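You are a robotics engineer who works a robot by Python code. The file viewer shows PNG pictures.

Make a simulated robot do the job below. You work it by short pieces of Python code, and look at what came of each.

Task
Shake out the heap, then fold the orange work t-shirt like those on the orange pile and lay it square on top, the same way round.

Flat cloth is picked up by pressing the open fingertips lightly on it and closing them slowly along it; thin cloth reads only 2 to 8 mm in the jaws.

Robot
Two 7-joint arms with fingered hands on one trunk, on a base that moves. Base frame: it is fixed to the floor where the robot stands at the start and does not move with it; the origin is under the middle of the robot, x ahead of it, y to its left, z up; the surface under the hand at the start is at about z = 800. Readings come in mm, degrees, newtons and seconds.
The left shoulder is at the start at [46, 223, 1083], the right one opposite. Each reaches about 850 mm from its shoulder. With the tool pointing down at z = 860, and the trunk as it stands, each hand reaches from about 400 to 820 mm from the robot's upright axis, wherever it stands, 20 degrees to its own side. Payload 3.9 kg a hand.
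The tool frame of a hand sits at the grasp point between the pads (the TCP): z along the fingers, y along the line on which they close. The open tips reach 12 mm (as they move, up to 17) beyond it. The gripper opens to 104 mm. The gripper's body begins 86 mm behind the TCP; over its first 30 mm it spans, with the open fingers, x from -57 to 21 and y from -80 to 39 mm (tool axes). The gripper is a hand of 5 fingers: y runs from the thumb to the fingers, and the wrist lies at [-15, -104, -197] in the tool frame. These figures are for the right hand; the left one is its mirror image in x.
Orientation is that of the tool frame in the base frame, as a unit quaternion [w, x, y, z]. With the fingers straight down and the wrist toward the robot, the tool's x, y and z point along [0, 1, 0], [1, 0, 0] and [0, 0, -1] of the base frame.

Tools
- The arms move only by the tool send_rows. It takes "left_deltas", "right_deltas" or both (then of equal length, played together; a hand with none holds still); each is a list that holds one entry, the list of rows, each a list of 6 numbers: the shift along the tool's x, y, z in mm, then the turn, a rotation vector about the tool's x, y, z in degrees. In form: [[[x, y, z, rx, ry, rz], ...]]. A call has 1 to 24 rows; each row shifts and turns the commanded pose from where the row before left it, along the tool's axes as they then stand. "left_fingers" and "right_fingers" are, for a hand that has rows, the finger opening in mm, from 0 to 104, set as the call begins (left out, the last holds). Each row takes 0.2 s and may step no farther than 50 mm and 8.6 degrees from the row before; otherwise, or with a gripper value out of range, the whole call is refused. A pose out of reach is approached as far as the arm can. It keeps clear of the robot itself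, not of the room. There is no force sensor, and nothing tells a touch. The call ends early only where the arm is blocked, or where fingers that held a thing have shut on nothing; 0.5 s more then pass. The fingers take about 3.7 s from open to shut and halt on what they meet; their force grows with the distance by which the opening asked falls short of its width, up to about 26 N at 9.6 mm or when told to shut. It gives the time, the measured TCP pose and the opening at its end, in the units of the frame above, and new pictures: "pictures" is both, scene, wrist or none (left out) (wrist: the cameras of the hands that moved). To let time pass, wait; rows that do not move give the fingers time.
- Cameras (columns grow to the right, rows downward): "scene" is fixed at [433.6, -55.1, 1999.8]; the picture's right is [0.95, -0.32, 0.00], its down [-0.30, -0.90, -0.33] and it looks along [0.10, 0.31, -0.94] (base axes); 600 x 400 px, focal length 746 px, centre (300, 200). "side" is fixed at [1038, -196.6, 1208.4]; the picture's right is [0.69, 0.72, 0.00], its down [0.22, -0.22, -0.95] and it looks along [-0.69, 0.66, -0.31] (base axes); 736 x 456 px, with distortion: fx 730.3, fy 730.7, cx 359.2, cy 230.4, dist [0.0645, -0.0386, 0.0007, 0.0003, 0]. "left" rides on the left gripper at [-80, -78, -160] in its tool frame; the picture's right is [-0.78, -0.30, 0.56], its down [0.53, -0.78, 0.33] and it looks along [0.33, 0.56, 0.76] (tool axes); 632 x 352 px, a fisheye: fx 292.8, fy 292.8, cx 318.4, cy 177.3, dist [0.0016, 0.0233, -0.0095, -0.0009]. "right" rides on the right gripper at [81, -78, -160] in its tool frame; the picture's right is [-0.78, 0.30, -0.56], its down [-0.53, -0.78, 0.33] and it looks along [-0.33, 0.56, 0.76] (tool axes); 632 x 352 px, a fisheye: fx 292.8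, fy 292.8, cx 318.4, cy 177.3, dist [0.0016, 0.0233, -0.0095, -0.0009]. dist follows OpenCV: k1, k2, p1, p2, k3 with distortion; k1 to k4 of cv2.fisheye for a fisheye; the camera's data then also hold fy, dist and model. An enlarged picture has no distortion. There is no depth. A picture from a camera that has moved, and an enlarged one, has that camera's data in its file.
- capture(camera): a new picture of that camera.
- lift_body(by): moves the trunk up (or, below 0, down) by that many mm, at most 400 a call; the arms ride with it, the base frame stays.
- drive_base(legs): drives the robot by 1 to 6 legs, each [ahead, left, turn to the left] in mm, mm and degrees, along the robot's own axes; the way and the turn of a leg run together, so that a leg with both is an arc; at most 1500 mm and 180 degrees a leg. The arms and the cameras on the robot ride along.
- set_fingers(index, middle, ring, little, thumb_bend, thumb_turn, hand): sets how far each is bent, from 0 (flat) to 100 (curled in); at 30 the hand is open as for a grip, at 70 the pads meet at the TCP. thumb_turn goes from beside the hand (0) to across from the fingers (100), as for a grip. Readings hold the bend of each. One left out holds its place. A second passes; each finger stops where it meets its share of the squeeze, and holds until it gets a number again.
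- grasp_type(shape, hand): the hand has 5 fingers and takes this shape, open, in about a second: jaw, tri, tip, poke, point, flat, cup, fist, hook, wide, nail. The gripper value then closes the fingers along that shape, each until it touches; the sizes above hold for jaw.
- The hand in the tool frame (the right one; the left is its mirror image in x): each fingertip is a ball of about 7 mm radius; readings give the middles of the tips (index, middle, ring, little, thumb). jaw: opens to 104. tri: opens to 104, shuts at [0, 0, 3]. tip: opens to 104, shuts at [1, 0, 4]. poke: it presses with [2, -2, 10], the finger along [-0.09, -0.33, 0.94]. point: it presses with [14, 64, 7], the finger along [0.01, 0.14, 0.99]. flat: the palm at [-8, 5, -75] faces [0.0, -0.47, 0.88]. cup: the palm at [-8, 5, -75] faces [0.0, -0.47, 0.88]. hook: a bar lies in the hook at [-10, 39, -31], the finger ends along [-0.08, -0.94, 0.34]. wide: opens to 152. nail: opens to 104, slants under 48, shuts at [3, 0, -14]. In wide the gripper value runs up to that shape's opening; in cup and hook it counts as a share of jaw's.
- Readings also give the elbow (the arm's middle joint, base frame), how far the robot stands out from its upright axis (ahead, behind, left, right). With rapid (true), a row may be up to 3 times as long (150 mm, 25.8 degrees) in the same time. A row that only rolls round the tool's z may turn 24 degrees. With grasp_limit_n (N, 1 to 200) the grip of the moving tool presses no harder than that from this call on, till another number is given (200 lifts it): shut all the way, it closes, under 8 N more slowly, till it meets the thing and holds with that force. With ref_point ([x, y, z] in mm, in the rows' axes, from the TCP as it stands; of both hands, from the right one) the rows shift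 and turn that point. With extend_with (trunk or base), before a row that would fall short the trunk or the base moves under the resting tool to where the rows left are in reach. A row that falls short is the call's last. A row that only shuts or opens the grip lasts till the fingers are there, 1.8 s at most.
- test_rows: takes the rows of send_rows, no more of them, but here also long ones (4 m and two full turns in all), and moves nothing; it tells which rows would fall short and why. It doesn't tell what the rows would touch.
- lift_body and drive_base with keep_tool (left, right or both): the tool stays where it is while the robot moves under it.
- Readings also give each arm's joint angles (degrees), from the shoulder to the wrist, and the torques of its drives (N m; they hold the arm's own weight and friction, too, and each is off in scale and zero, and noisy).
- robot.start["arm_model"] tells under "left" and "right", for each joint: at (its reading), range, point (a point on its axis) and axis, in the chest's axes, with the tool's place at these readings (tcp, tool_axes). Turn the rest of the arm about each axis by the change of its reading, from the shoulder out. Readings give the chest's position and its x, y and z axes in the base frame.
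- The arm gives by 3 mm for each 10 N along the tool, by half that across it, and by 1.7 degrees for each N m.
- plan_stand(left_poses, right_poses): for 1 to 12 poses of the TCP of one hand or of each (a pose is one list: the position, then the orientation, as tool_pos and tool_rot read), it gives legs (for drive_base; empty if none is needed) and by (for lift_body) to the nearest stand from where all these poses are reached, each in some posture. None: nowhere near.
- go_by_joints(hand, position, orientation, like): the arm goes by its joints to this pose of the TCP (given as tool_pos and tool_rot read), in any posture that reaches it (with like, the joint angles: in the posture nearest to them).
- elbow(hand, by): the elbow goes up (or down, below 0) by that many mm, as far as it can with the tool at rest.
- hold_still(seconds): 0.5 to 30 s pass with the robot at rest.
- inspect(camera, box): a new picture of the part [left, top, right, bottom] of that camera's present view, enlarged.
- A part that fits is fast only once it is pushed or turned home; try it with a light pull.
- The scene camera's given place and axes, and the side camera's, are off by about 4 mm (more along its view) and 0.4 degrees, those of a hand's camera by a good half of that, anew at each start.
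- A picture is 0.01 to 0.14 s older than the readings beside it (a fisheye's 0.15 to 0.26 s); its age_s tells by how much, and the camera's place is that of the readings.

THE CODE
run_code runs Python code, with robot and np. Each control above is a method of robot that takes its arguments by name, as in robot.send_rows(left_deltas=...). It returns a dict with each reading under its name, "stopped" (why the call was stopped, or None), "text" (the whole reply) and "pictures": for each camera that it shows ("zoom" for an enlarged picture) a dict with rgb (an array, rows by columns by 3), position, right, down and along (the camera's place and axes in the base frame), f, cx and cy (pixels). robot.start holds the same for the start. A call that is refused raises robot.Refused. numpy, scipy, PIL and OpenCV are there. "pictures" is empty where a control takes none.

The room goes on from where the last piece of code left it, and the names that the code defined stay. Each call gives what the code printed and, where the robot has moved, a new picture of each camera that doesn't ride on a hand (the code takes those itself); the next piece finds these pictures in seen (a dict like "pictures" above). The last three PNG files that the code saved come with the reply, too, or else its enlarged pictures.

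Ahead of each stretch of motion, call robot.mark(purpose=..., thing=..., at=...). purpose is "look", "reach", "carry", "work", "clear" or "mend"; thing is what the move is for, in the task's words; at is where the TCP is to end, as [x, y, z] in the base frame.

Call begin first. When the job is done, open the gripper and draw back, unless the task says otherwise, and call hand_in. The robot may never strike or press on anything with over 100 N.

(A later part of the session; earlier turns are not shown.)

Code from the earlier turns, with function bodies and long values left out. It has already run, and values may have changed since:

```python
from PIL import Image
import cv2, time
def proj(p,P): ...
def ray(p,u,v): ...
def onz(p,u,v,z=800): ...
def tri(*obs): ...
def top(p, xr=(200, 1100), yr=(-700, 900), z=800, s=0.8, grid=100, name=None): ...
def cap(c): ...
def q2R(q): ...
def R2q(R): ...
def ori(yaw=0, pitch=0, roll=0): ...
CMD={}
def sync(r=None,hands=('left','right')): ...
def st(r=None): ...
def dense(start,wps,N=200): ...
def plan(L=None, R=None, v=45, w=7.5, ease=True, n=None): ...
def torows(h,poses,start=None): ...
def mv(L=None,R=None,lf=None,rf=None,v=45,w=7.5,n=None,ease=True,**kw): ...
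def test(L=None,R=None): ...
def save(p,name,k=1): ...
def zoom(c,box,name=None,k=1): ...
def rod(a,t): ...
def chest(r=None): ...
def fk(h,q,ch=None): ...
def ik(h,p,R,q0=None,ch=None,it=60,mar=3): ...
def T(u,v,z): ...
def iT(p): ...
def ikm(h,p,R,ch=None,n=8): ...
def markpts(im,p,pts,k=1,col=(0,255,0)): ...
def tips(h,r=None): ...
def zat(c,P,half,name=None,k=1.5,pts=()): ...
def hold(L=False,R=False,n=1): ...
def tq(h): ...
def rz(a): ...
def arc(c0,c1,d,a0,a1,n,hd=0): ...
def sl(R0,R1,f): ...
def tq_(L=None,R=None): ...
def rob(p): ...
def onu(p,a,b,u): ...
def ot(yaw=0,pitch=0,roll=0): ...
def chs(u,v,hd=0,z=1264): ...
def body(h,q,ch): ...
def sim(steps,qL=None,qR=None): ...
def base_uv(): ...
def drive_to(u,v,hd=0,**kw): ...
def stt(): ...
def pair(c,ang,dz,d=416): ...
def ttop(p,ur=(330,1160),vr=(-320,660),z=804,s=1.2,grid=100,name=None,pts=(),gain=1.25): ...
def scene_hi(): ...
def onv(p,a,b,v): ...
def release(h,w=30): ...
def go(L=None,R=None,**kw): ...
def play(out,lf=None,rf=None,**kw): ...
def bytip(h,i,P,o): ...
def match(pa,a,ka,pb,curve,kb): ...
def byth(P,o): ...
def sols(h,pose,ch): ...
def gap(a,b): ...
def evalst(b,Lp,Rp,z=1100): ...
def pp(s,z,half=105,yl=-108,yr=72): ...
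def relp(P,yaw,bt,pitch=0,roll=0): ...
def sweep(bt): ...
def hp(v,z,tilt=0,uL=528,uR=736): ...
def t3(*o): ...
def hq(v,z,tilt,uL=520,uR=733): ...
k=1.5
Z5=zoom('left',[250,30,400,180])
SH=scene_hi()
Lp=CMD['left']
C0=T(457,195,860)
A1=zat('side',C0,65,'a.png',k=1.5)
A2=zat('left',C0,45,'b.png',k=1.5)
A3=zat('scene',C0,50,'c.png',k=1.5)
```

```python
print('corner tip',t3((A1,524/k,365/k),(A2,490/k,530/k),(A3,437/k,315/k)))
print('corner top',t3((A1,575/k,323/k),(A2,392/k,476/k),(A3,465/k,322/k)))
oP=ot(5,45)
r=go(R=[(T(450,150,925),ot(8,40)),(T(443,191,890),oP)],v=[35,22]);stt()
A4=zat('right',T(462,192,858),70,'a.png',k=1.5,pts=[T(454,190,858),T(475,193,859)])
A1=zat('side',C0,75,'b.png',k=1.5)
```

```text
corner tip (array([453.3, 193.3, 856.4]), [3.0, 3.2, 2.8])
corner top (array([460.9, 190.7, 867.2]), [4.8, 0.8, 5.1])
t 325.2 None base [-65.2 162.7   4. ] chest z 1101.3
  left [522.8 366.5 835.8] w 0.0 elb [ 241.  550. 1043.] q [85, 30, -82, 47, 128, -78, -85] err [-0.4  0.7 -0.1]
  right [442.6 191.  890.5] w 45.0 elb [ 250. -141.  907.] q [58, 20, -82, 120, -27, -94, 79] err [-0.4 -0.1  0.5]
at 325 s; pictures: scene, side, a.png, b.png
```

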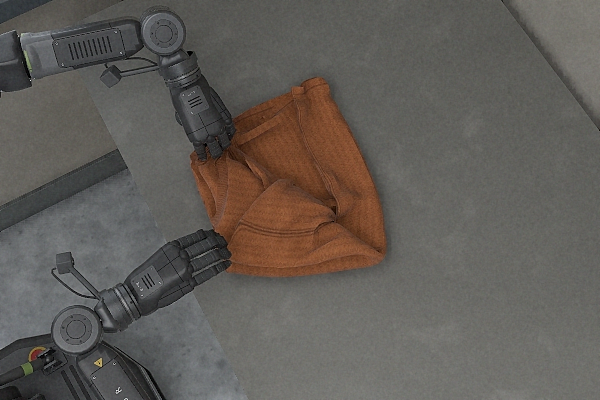

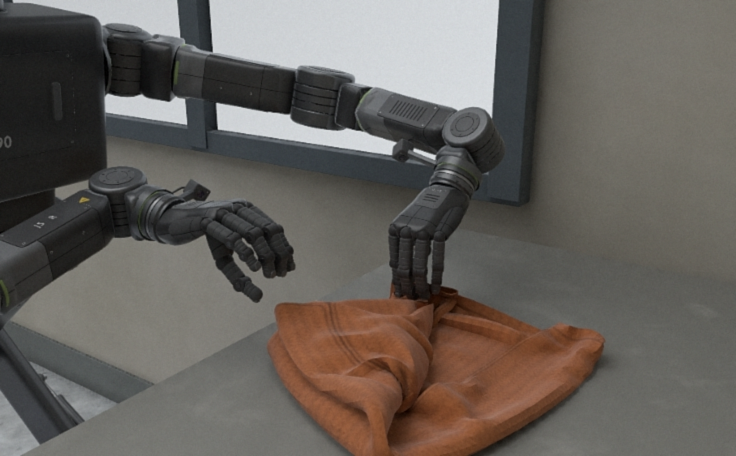

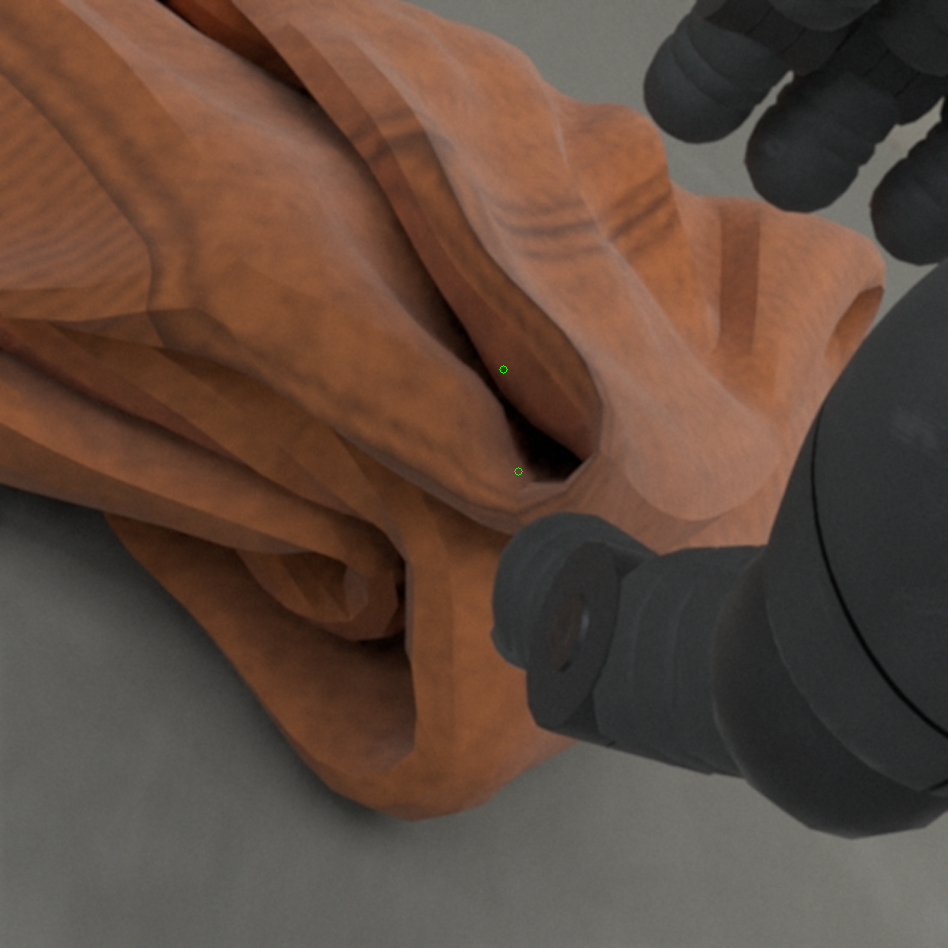

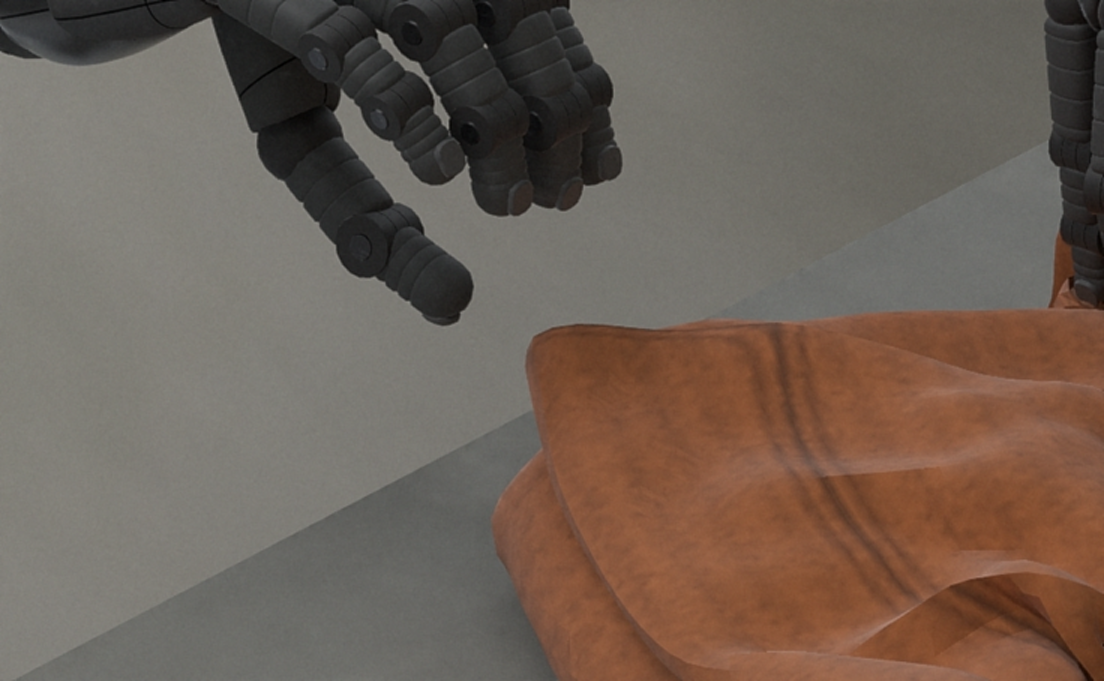

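```python
r=go(R=[(T(452,190,869),oP),(T(476,190,858),oP)],v=12)
A4=zat('right',T(465,192,852),70,'a.png',k=1.2)
r=play(hold(R=True,n=1),rf=0);stt()
robot.mark(purpose='mend',thing='far shoulder corner of the orange t-shirt (turn it back onto the hem corner)',at=T(740,385,835).tolist())
r=go(R=[(T(482,196,895),ot(8,36))],v=14);stt()
A4=zat('right',T(478,195,880),85,'b.png',k=1.4)
A1=zat('side',T(500,195,870),110,'c.png',k=1.4)
```

```text
t 329.2 None base [-65.2 162.7   4. ] chest z 1101.3
  left [522.9 366.4 835.8] w 0.0 elb [ 241.  550. 1043.] q [85, 30, -82, 47, 128, -78, -85] err [-0.3  0.6 -0.1]
  right [476.  189.4 858.3] w 0.0 elb [ 246. -147.  905.] q [58, 22, -82, 112, -28, -86, 83] err [ 0.1 -0.6  0.3]
t 330.4 None base [-65.2 162.7   4. ] chest z 1101.3
  left [522.9 366.5 835.8] w 0.0 elb [ 241.  550. 1043.] q [85, 30, -82, 47, 128, -78, -85] err [-0.3  0.7 -0.1]
  right [481.6 195.1 895.1] w 0.0 elb [ 264. -144.  930.] q [63, 21, -75, 115, -10, -87, 74] err [-0.2 -1.   0.1]
at 331 s; pictures: scene, side, a.png, b.png, c.png
```

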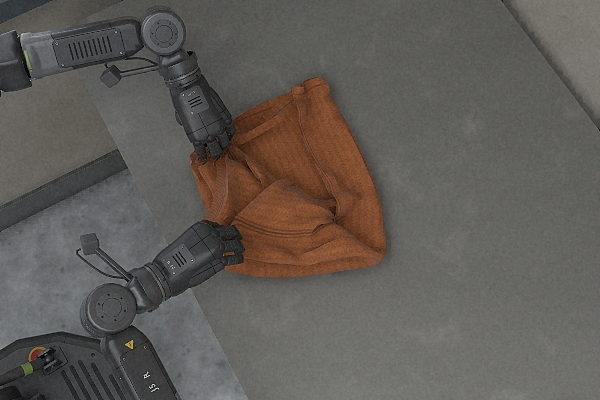

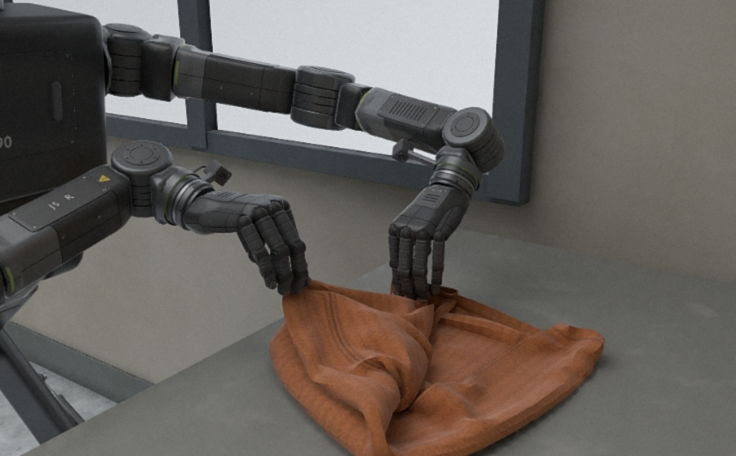

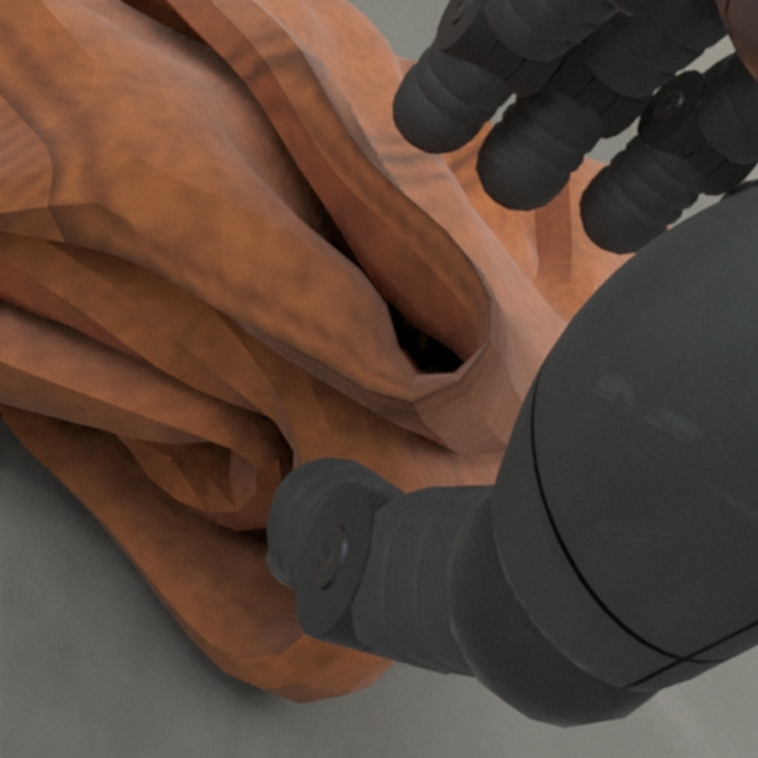

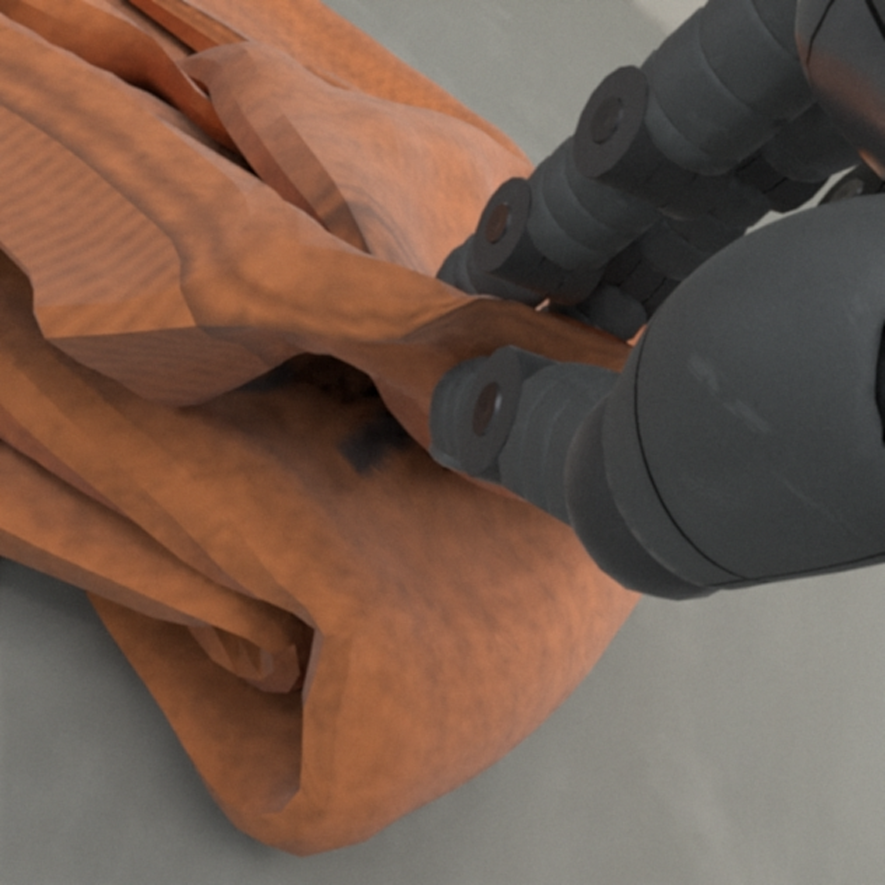

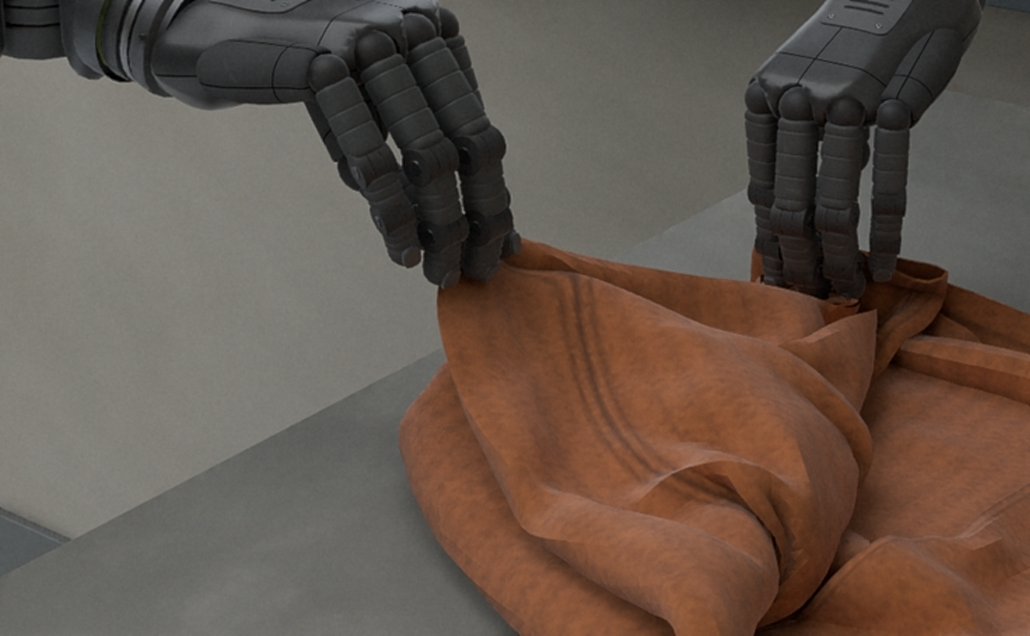

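```python
r=go(R=[(T(500,203,935),ot(12,24)),(T(528,210,958),ot(18,12))],v=20)
r=drive_to(169,16,34,keep_tool='left');stt()
SH=scene_hi();ttop(SH,ur=(380,860),vr=(-150,470),z=815,s=1.8,grid=50,name='a.png')
Z1=zat('side',T(620,260,860),170,'b.png',k=1.5)
pl=cap('left');pr=cap('right')
Image.fromarray(np.vstack([cv2.resize(p['rgb'],None,fx=1.6,fy=1.6,interpolation=cv2.INTER_CUBIC) for p in (pl,pr)])).save('c.png')
```

```text
base [171.7  12.7  33.9] None 338.1
t 338.1 None base [171.7  12.7  33.9] chest z 1100.6
  left [521.8 368.  836.5] w 0.0 elb [ 235.  503. 1035.] q [84, 30, -83, 68, 127, -86, -90] err [0. 0. 0.]
  right [655.7 352.1 958.3] w 0.0 elb [ 626.  -37. 1008.] q [78, 16, -61, 96, 34, -85, 50] err [0. 0. 0.]
at 338 s; pictures: scene, side, a.png, b.png, c.png
```

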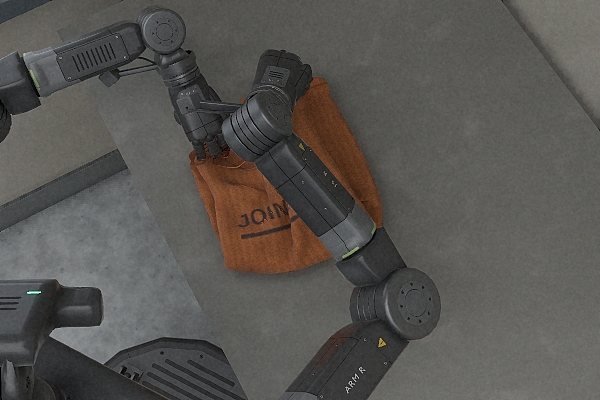

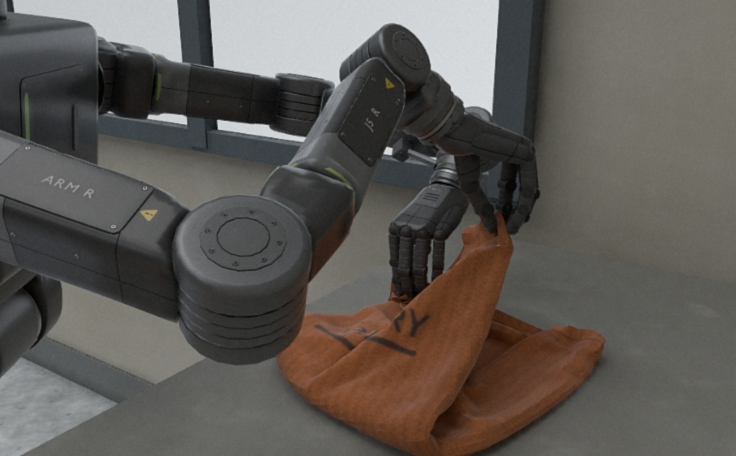

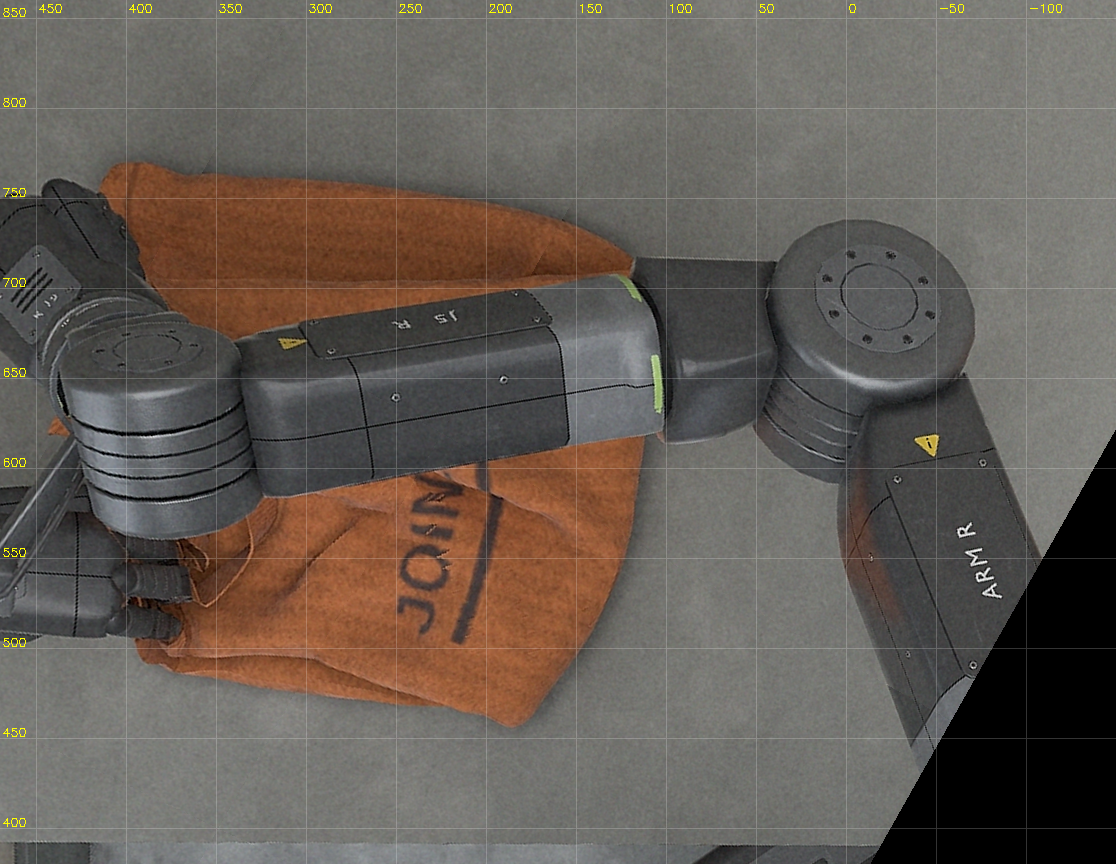

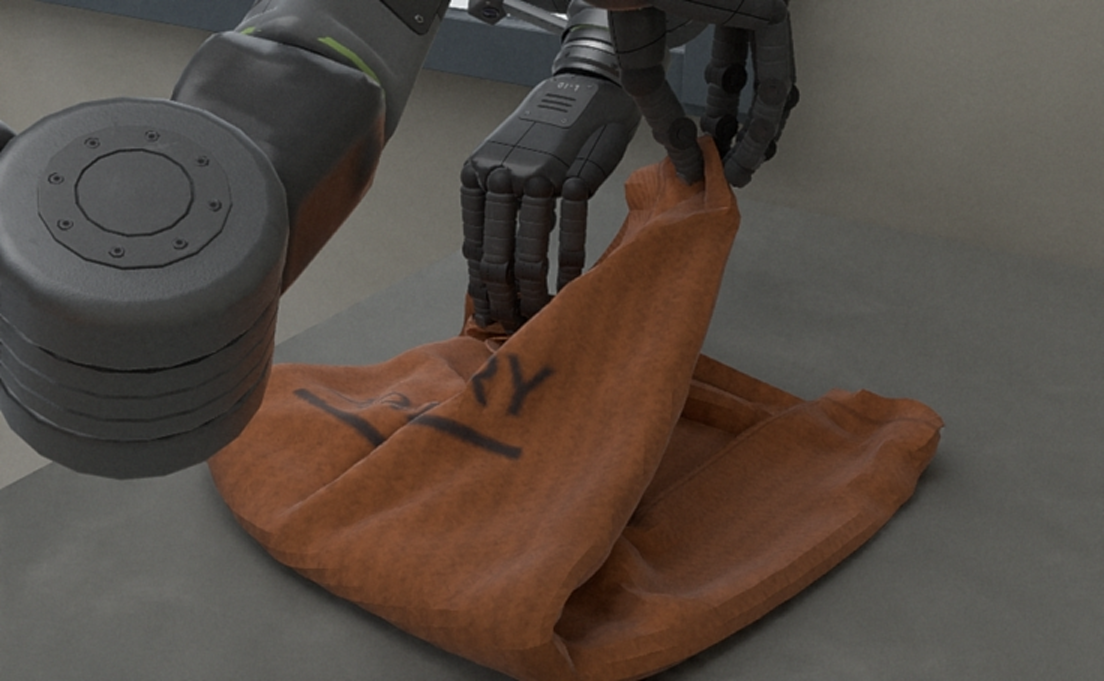

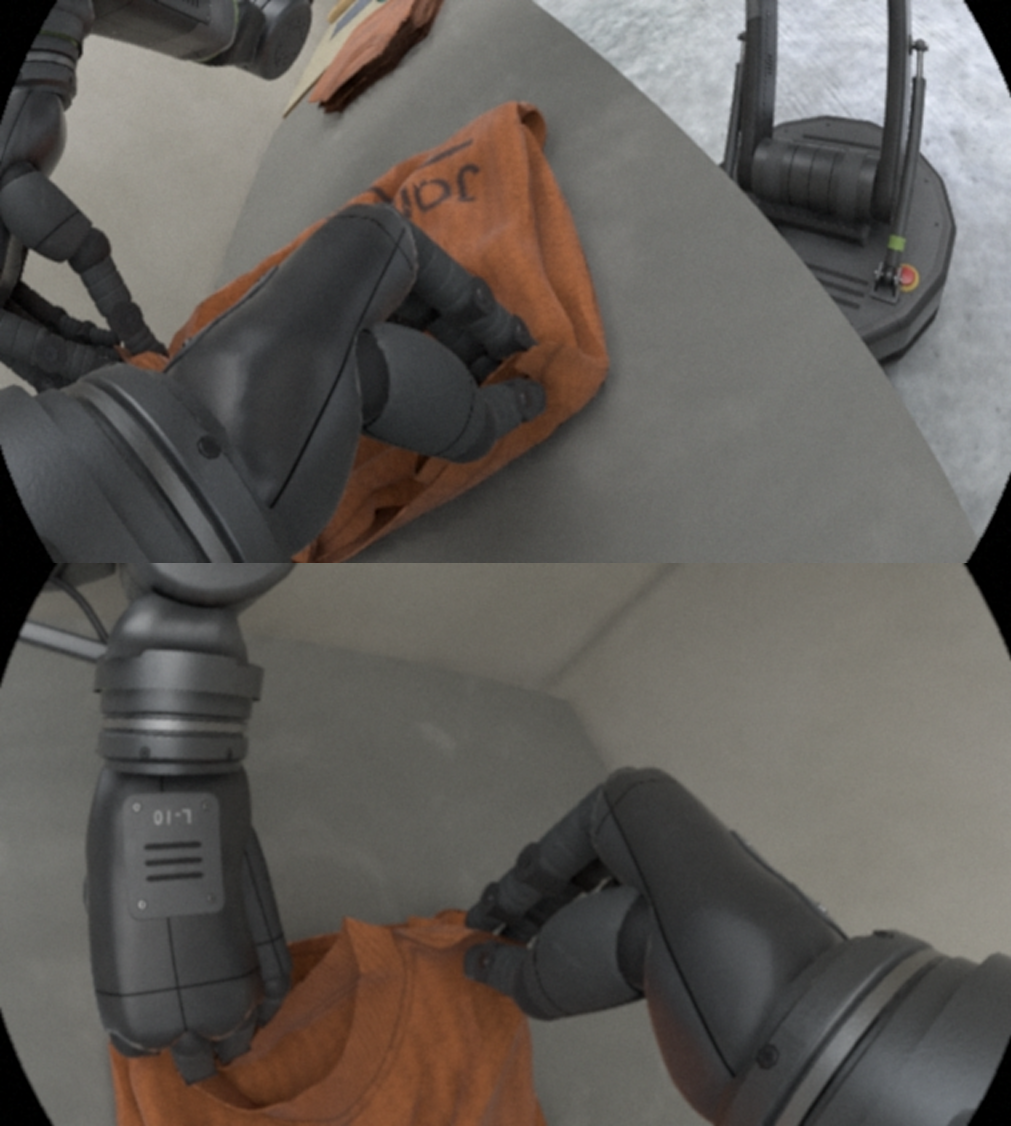

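```python
r=go(R=[(T(700,375,905),ot(56,6)),(T(722,385,860),ot(62,0)),(T(726,389,836),ot(65,-4))],v=[20,18,12]);stt()
SH=scene_hi();ttop(SH,ur=(380,860),vr=(-50,520),z=815,s=1.9,grid=50,name='a.png')
Z1=zat('side',T(630,260,830),170,'b.png',k=1.5)
Z3=zat('right',T(660,370,825),140,'c.png',k=1.5)
```

```text
t 340.7 None base [171.6  12.7  33.9] chest z 1100.6
  left [521.7 368.5 836.4] w 0.0 elb [ 235.  503. 1035.] q [84, 30, -83, 68, 127, -86, -90] err [-0.2  0.5 -0.1]
  right [725.8 389.3 835.4] w 0.0 elb [ 599.   15. 1003.] q [78, 5, -60, 53, 53, -66, 10] err [-0.2  0.2 -0.6]
at 342 s; pictures: scene, side, a.png, b.png, c.png
```

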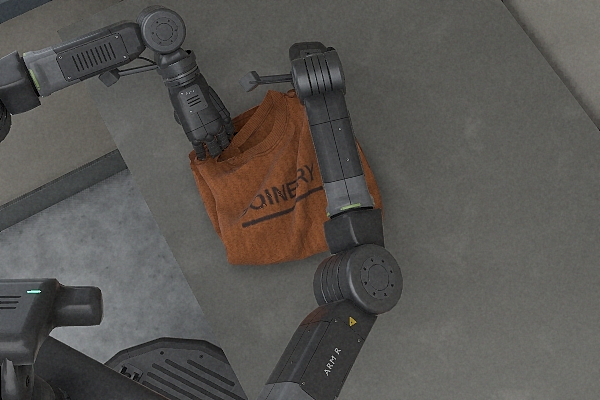

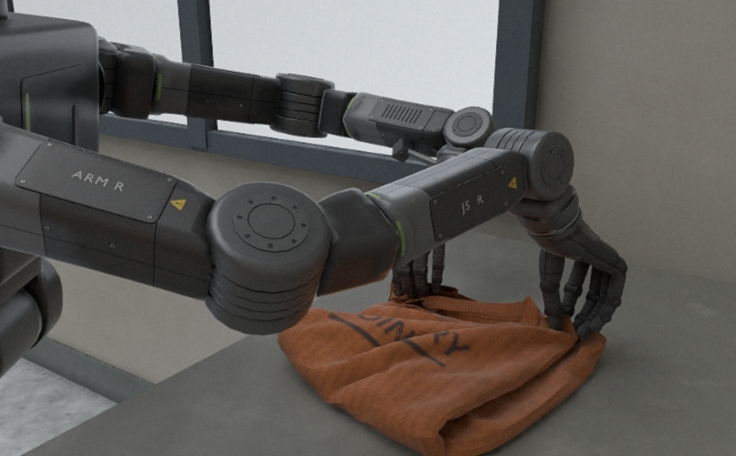

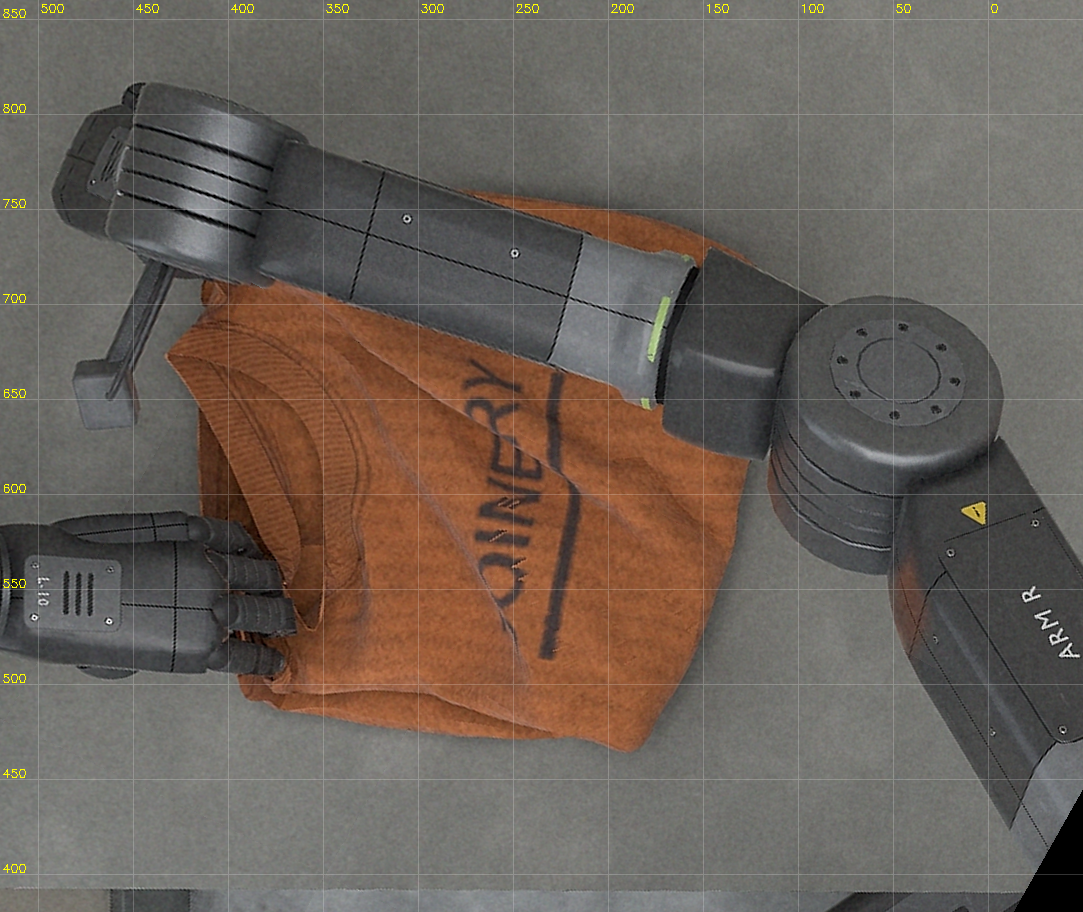

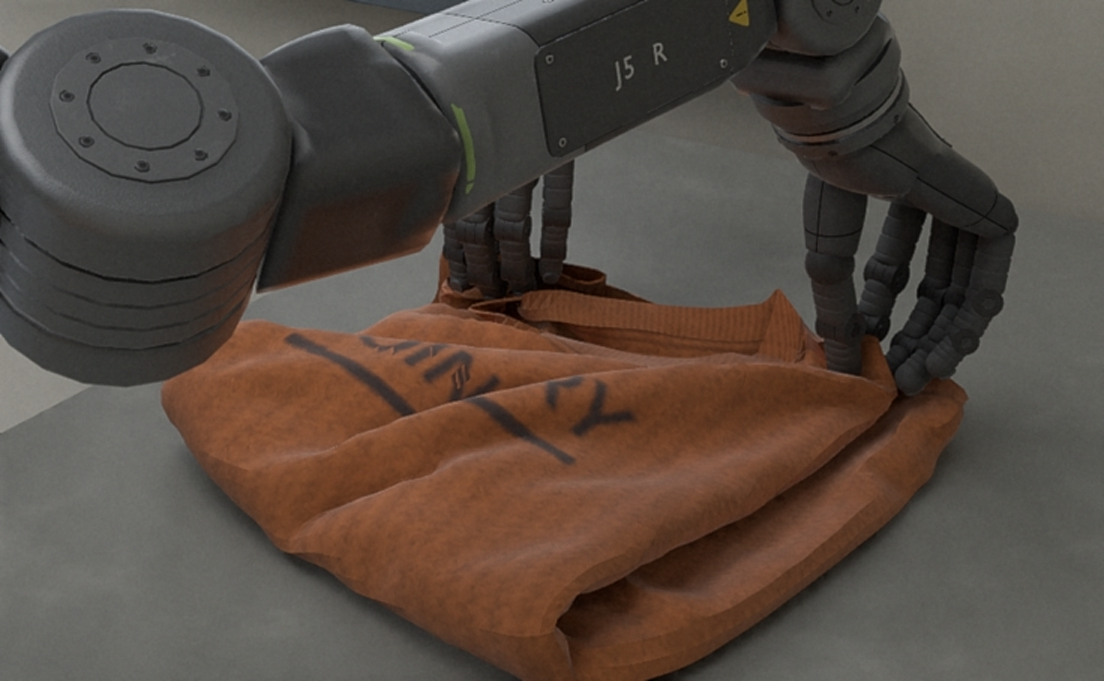

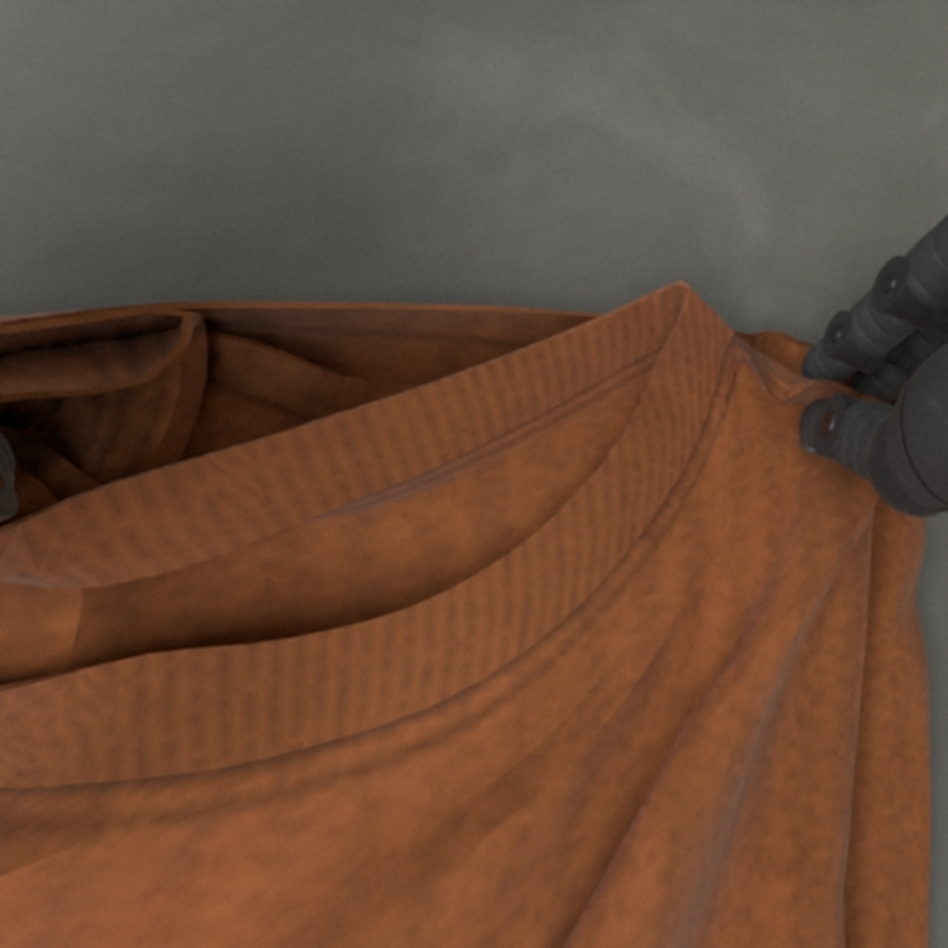

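```python
r=mv(R=[(T(732,402,832),ot(67,-4))],n=5,ease=False,rf=30)
r=go(R=[(T(738,416,840),ot(70,-2)),(T(730,402,885),ot(88,-4))],v=[12,18],rf=50);stt()
Z3=zat('right',T(720,390,815),85,'a.png',k=1.5)
Z1=zat('side',T(720,380,830),70,'b.png',k=1.5)
pr=cap('right');ttop([pr,Z3],ur=(620,810),vr=(300,460),z=812,s=4.5,grid=20,name='c.png')
```

```text
t 345.0 None base [171.5  12.7  33.9] chest z 1100.6
  left [521.6 368.7 836.3] w 0.0 elb [ 235.  503. 1035.] q [84, 30, -83, 68, 127, -86, -90] err [-0.3  0.7 -0.2]
  right [729.4 403.1 885.1] w 48.2 elb [ 586.   52. 1050.] q [86, -2, -54, 34, 68, -70, -27] err [-0.8  1.   0.1]
at 345 s; pictures: scene, side, a.png, b.png, c.png
```

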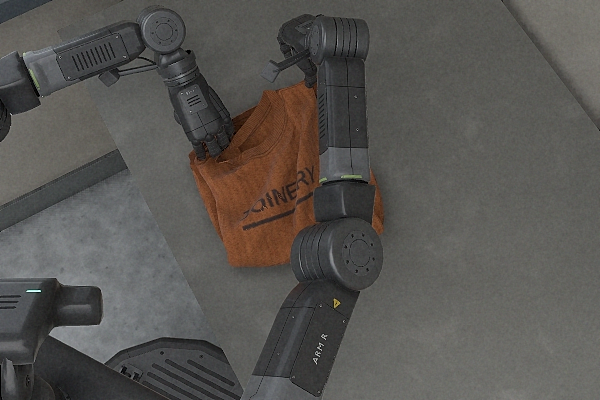

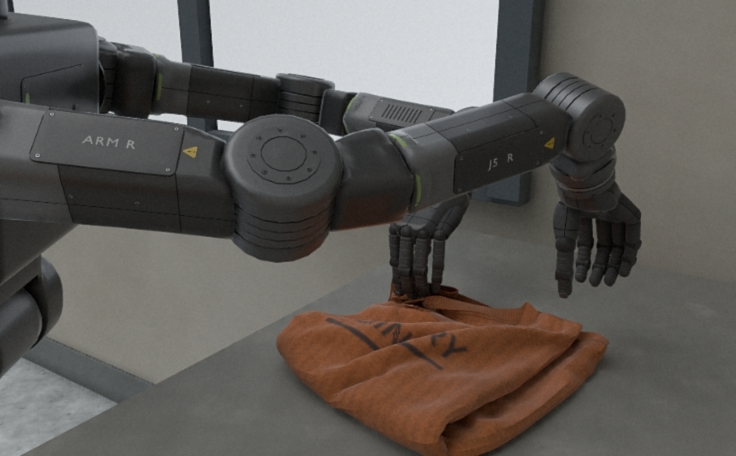

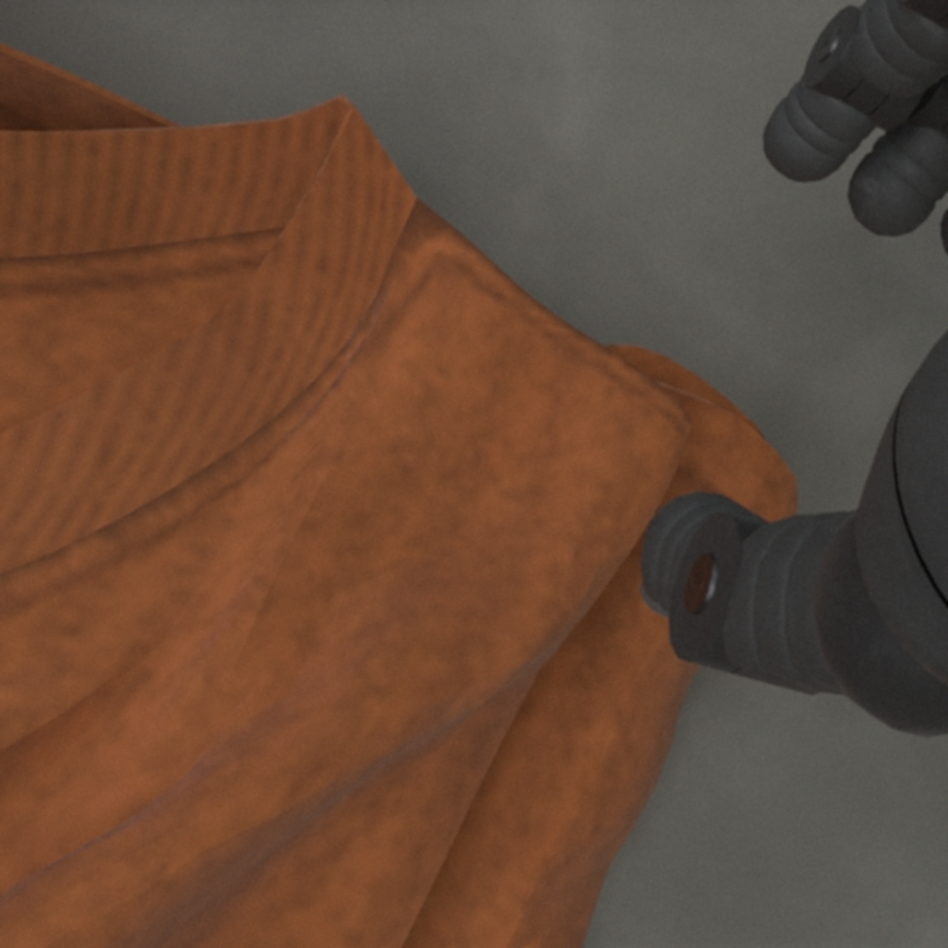

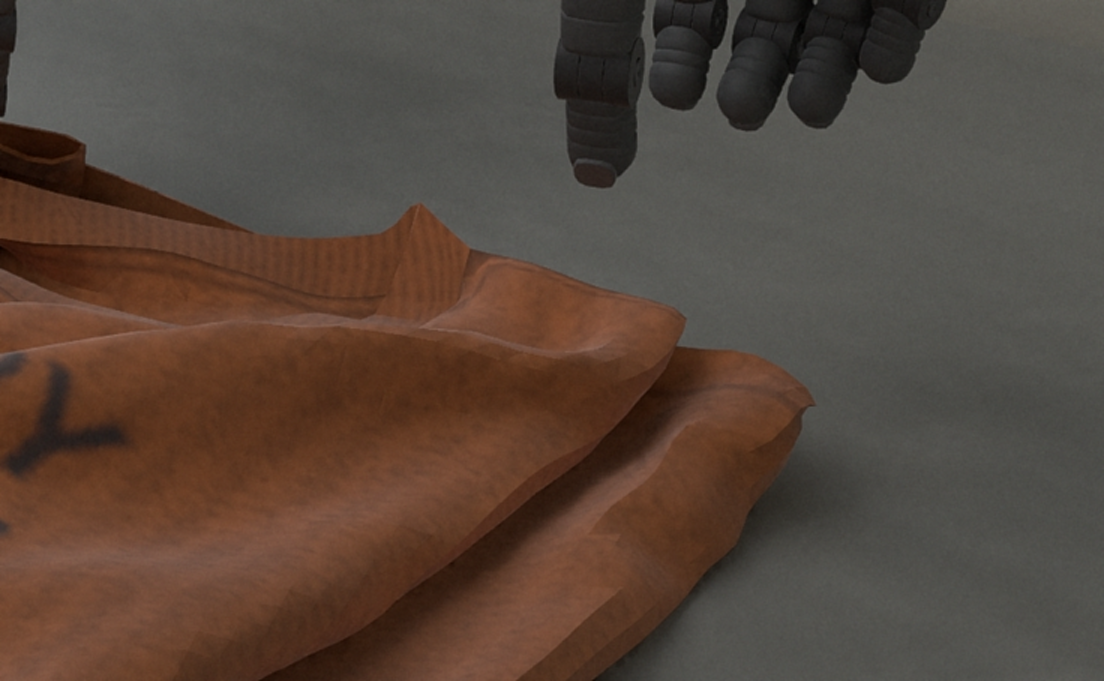

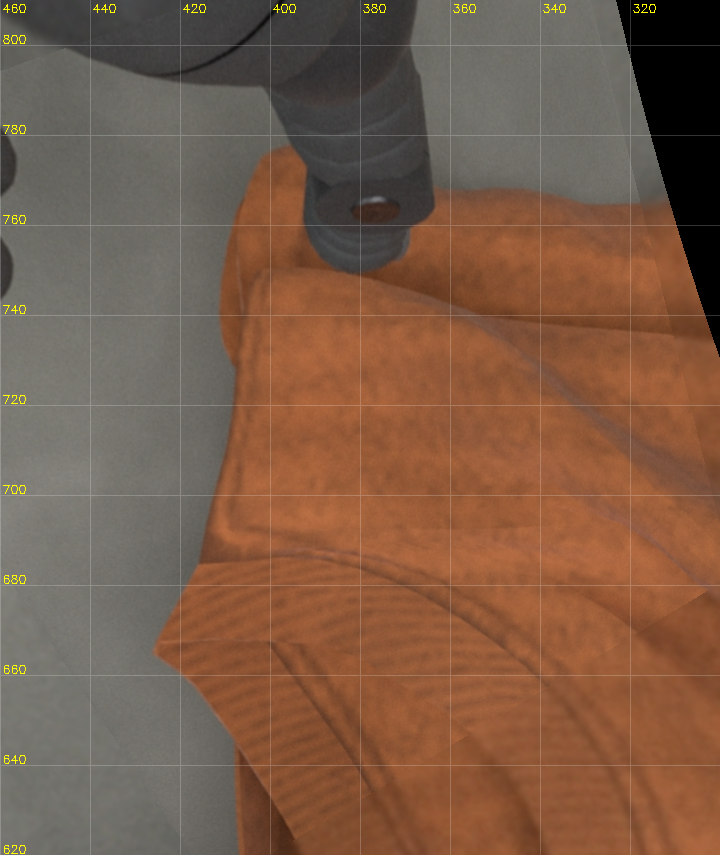

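```python
print('shoulder',t3((Z3,690/k,425/k),(Z1,683/k,315/k)),'hem',t3((Z3,795/k,480/k),(Z1,815/k,405/k)))
robot.mark(purpose='reach',thing='far shoulder and hem corner of the folded orange t-shirt',at=T(723,390,812).tolist())
r=go(R=[(T(723,392,850),ot(90,-5)),(T(723,391,811),ot(90,-5))],v=[18,13],rf=48);stt()
print([iT(x) for x in tips('right')])
r=mv(R=[(T(723,373,810.5),ot(90,-13))],n=8,ease=False,rf=0)
r=play(hold(R=True,n=2));stt()
print([iT(x) for x in tips('right')])
robot.mark(purpose='carry',thing='folded orange t-shirt (onto the orange pile)',at=T(578,-304,875).tolist())
r=go([(T(521,350,890),ot(-90,6))],[(T(724,350,888),ot(90,-6))],v=18);stt()
Z3=zat('right',T(715,350,870),75,'a.png',k=1.5)
Z1=zat('side',T(700,340,860),90,'b.png',k=1.5)
Z2=zat('left',T(640,350,860),130,'c.png',k=1.5)
```

```text
shoulder (array([742.1, 396.8, 836.1]), [2.7, 2.7]) hem (array([774.1, 400.9, 819.5]), [2.8, 2.8])
t 346.7 None base [171.5  12.7  33.9] chest z 1100.8
  left [521.3 368.4 836.5] w 0.0 elb [ 235.  503. 1035.] q [84, 30, -83, 68, 127, -86, -90] err [-0.6  0.3  0. ]
  right [723.1 392.4 814.6] w 48.2 elb [ 584.   41. 1013.] q [80, 0, -56, 35, 68, -66, -30] err [-0.2  1.4  3.6]
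[array([717.3, 423. , 808.8]), array([733.7, 423.6, 807.4]), array([750.4, 424. , 811.6]), array([765.3, 427.1, 823.5]), array([723.2, 360.9, 815. ])]
t 349.5 None base [171.5  12.7  33.9] chest z 1100.5
  left [521.3 368.3 836.6] w 0.0 elb [ 236.  503. 1035.] q [84, 30, -83, 68, 127, -86, -90] err [-0.6  0.2  0.1]
  right [722.3 375.  813.8] w 0.0 elb [ 578.   58. 1035.] q [84, -3, -63, 28, 72, -70, -30] err [-1.   1.8  3.3]
[array([716.3, 377.2, 809.8]), array([736.6, 377.5, 808.6]), array([750.2, 376.4, 813.2]), array([764.7, 378.7, 824.8]), array([722.8, 357.6, 815. ])]
t 351.4 None base [171.5  12.7  33.9] chest z 1100.2
  left [521.3 350.6 890. ] w 0.0 elb [ 233.  509. 1063.] q [89, 32, -81, 77, 125, -85, -80] err [0.2 0.6 0. ]
  right [724.1 350.9 888. ] w 0.0 elb [ 623.   -9. 1040.] q [85, 11, -63, 54, 76, -73, -20] err [-0.1  0.9  0. ]
at 352 s; pictures: scene, side, a.png, b.png, c.png
```

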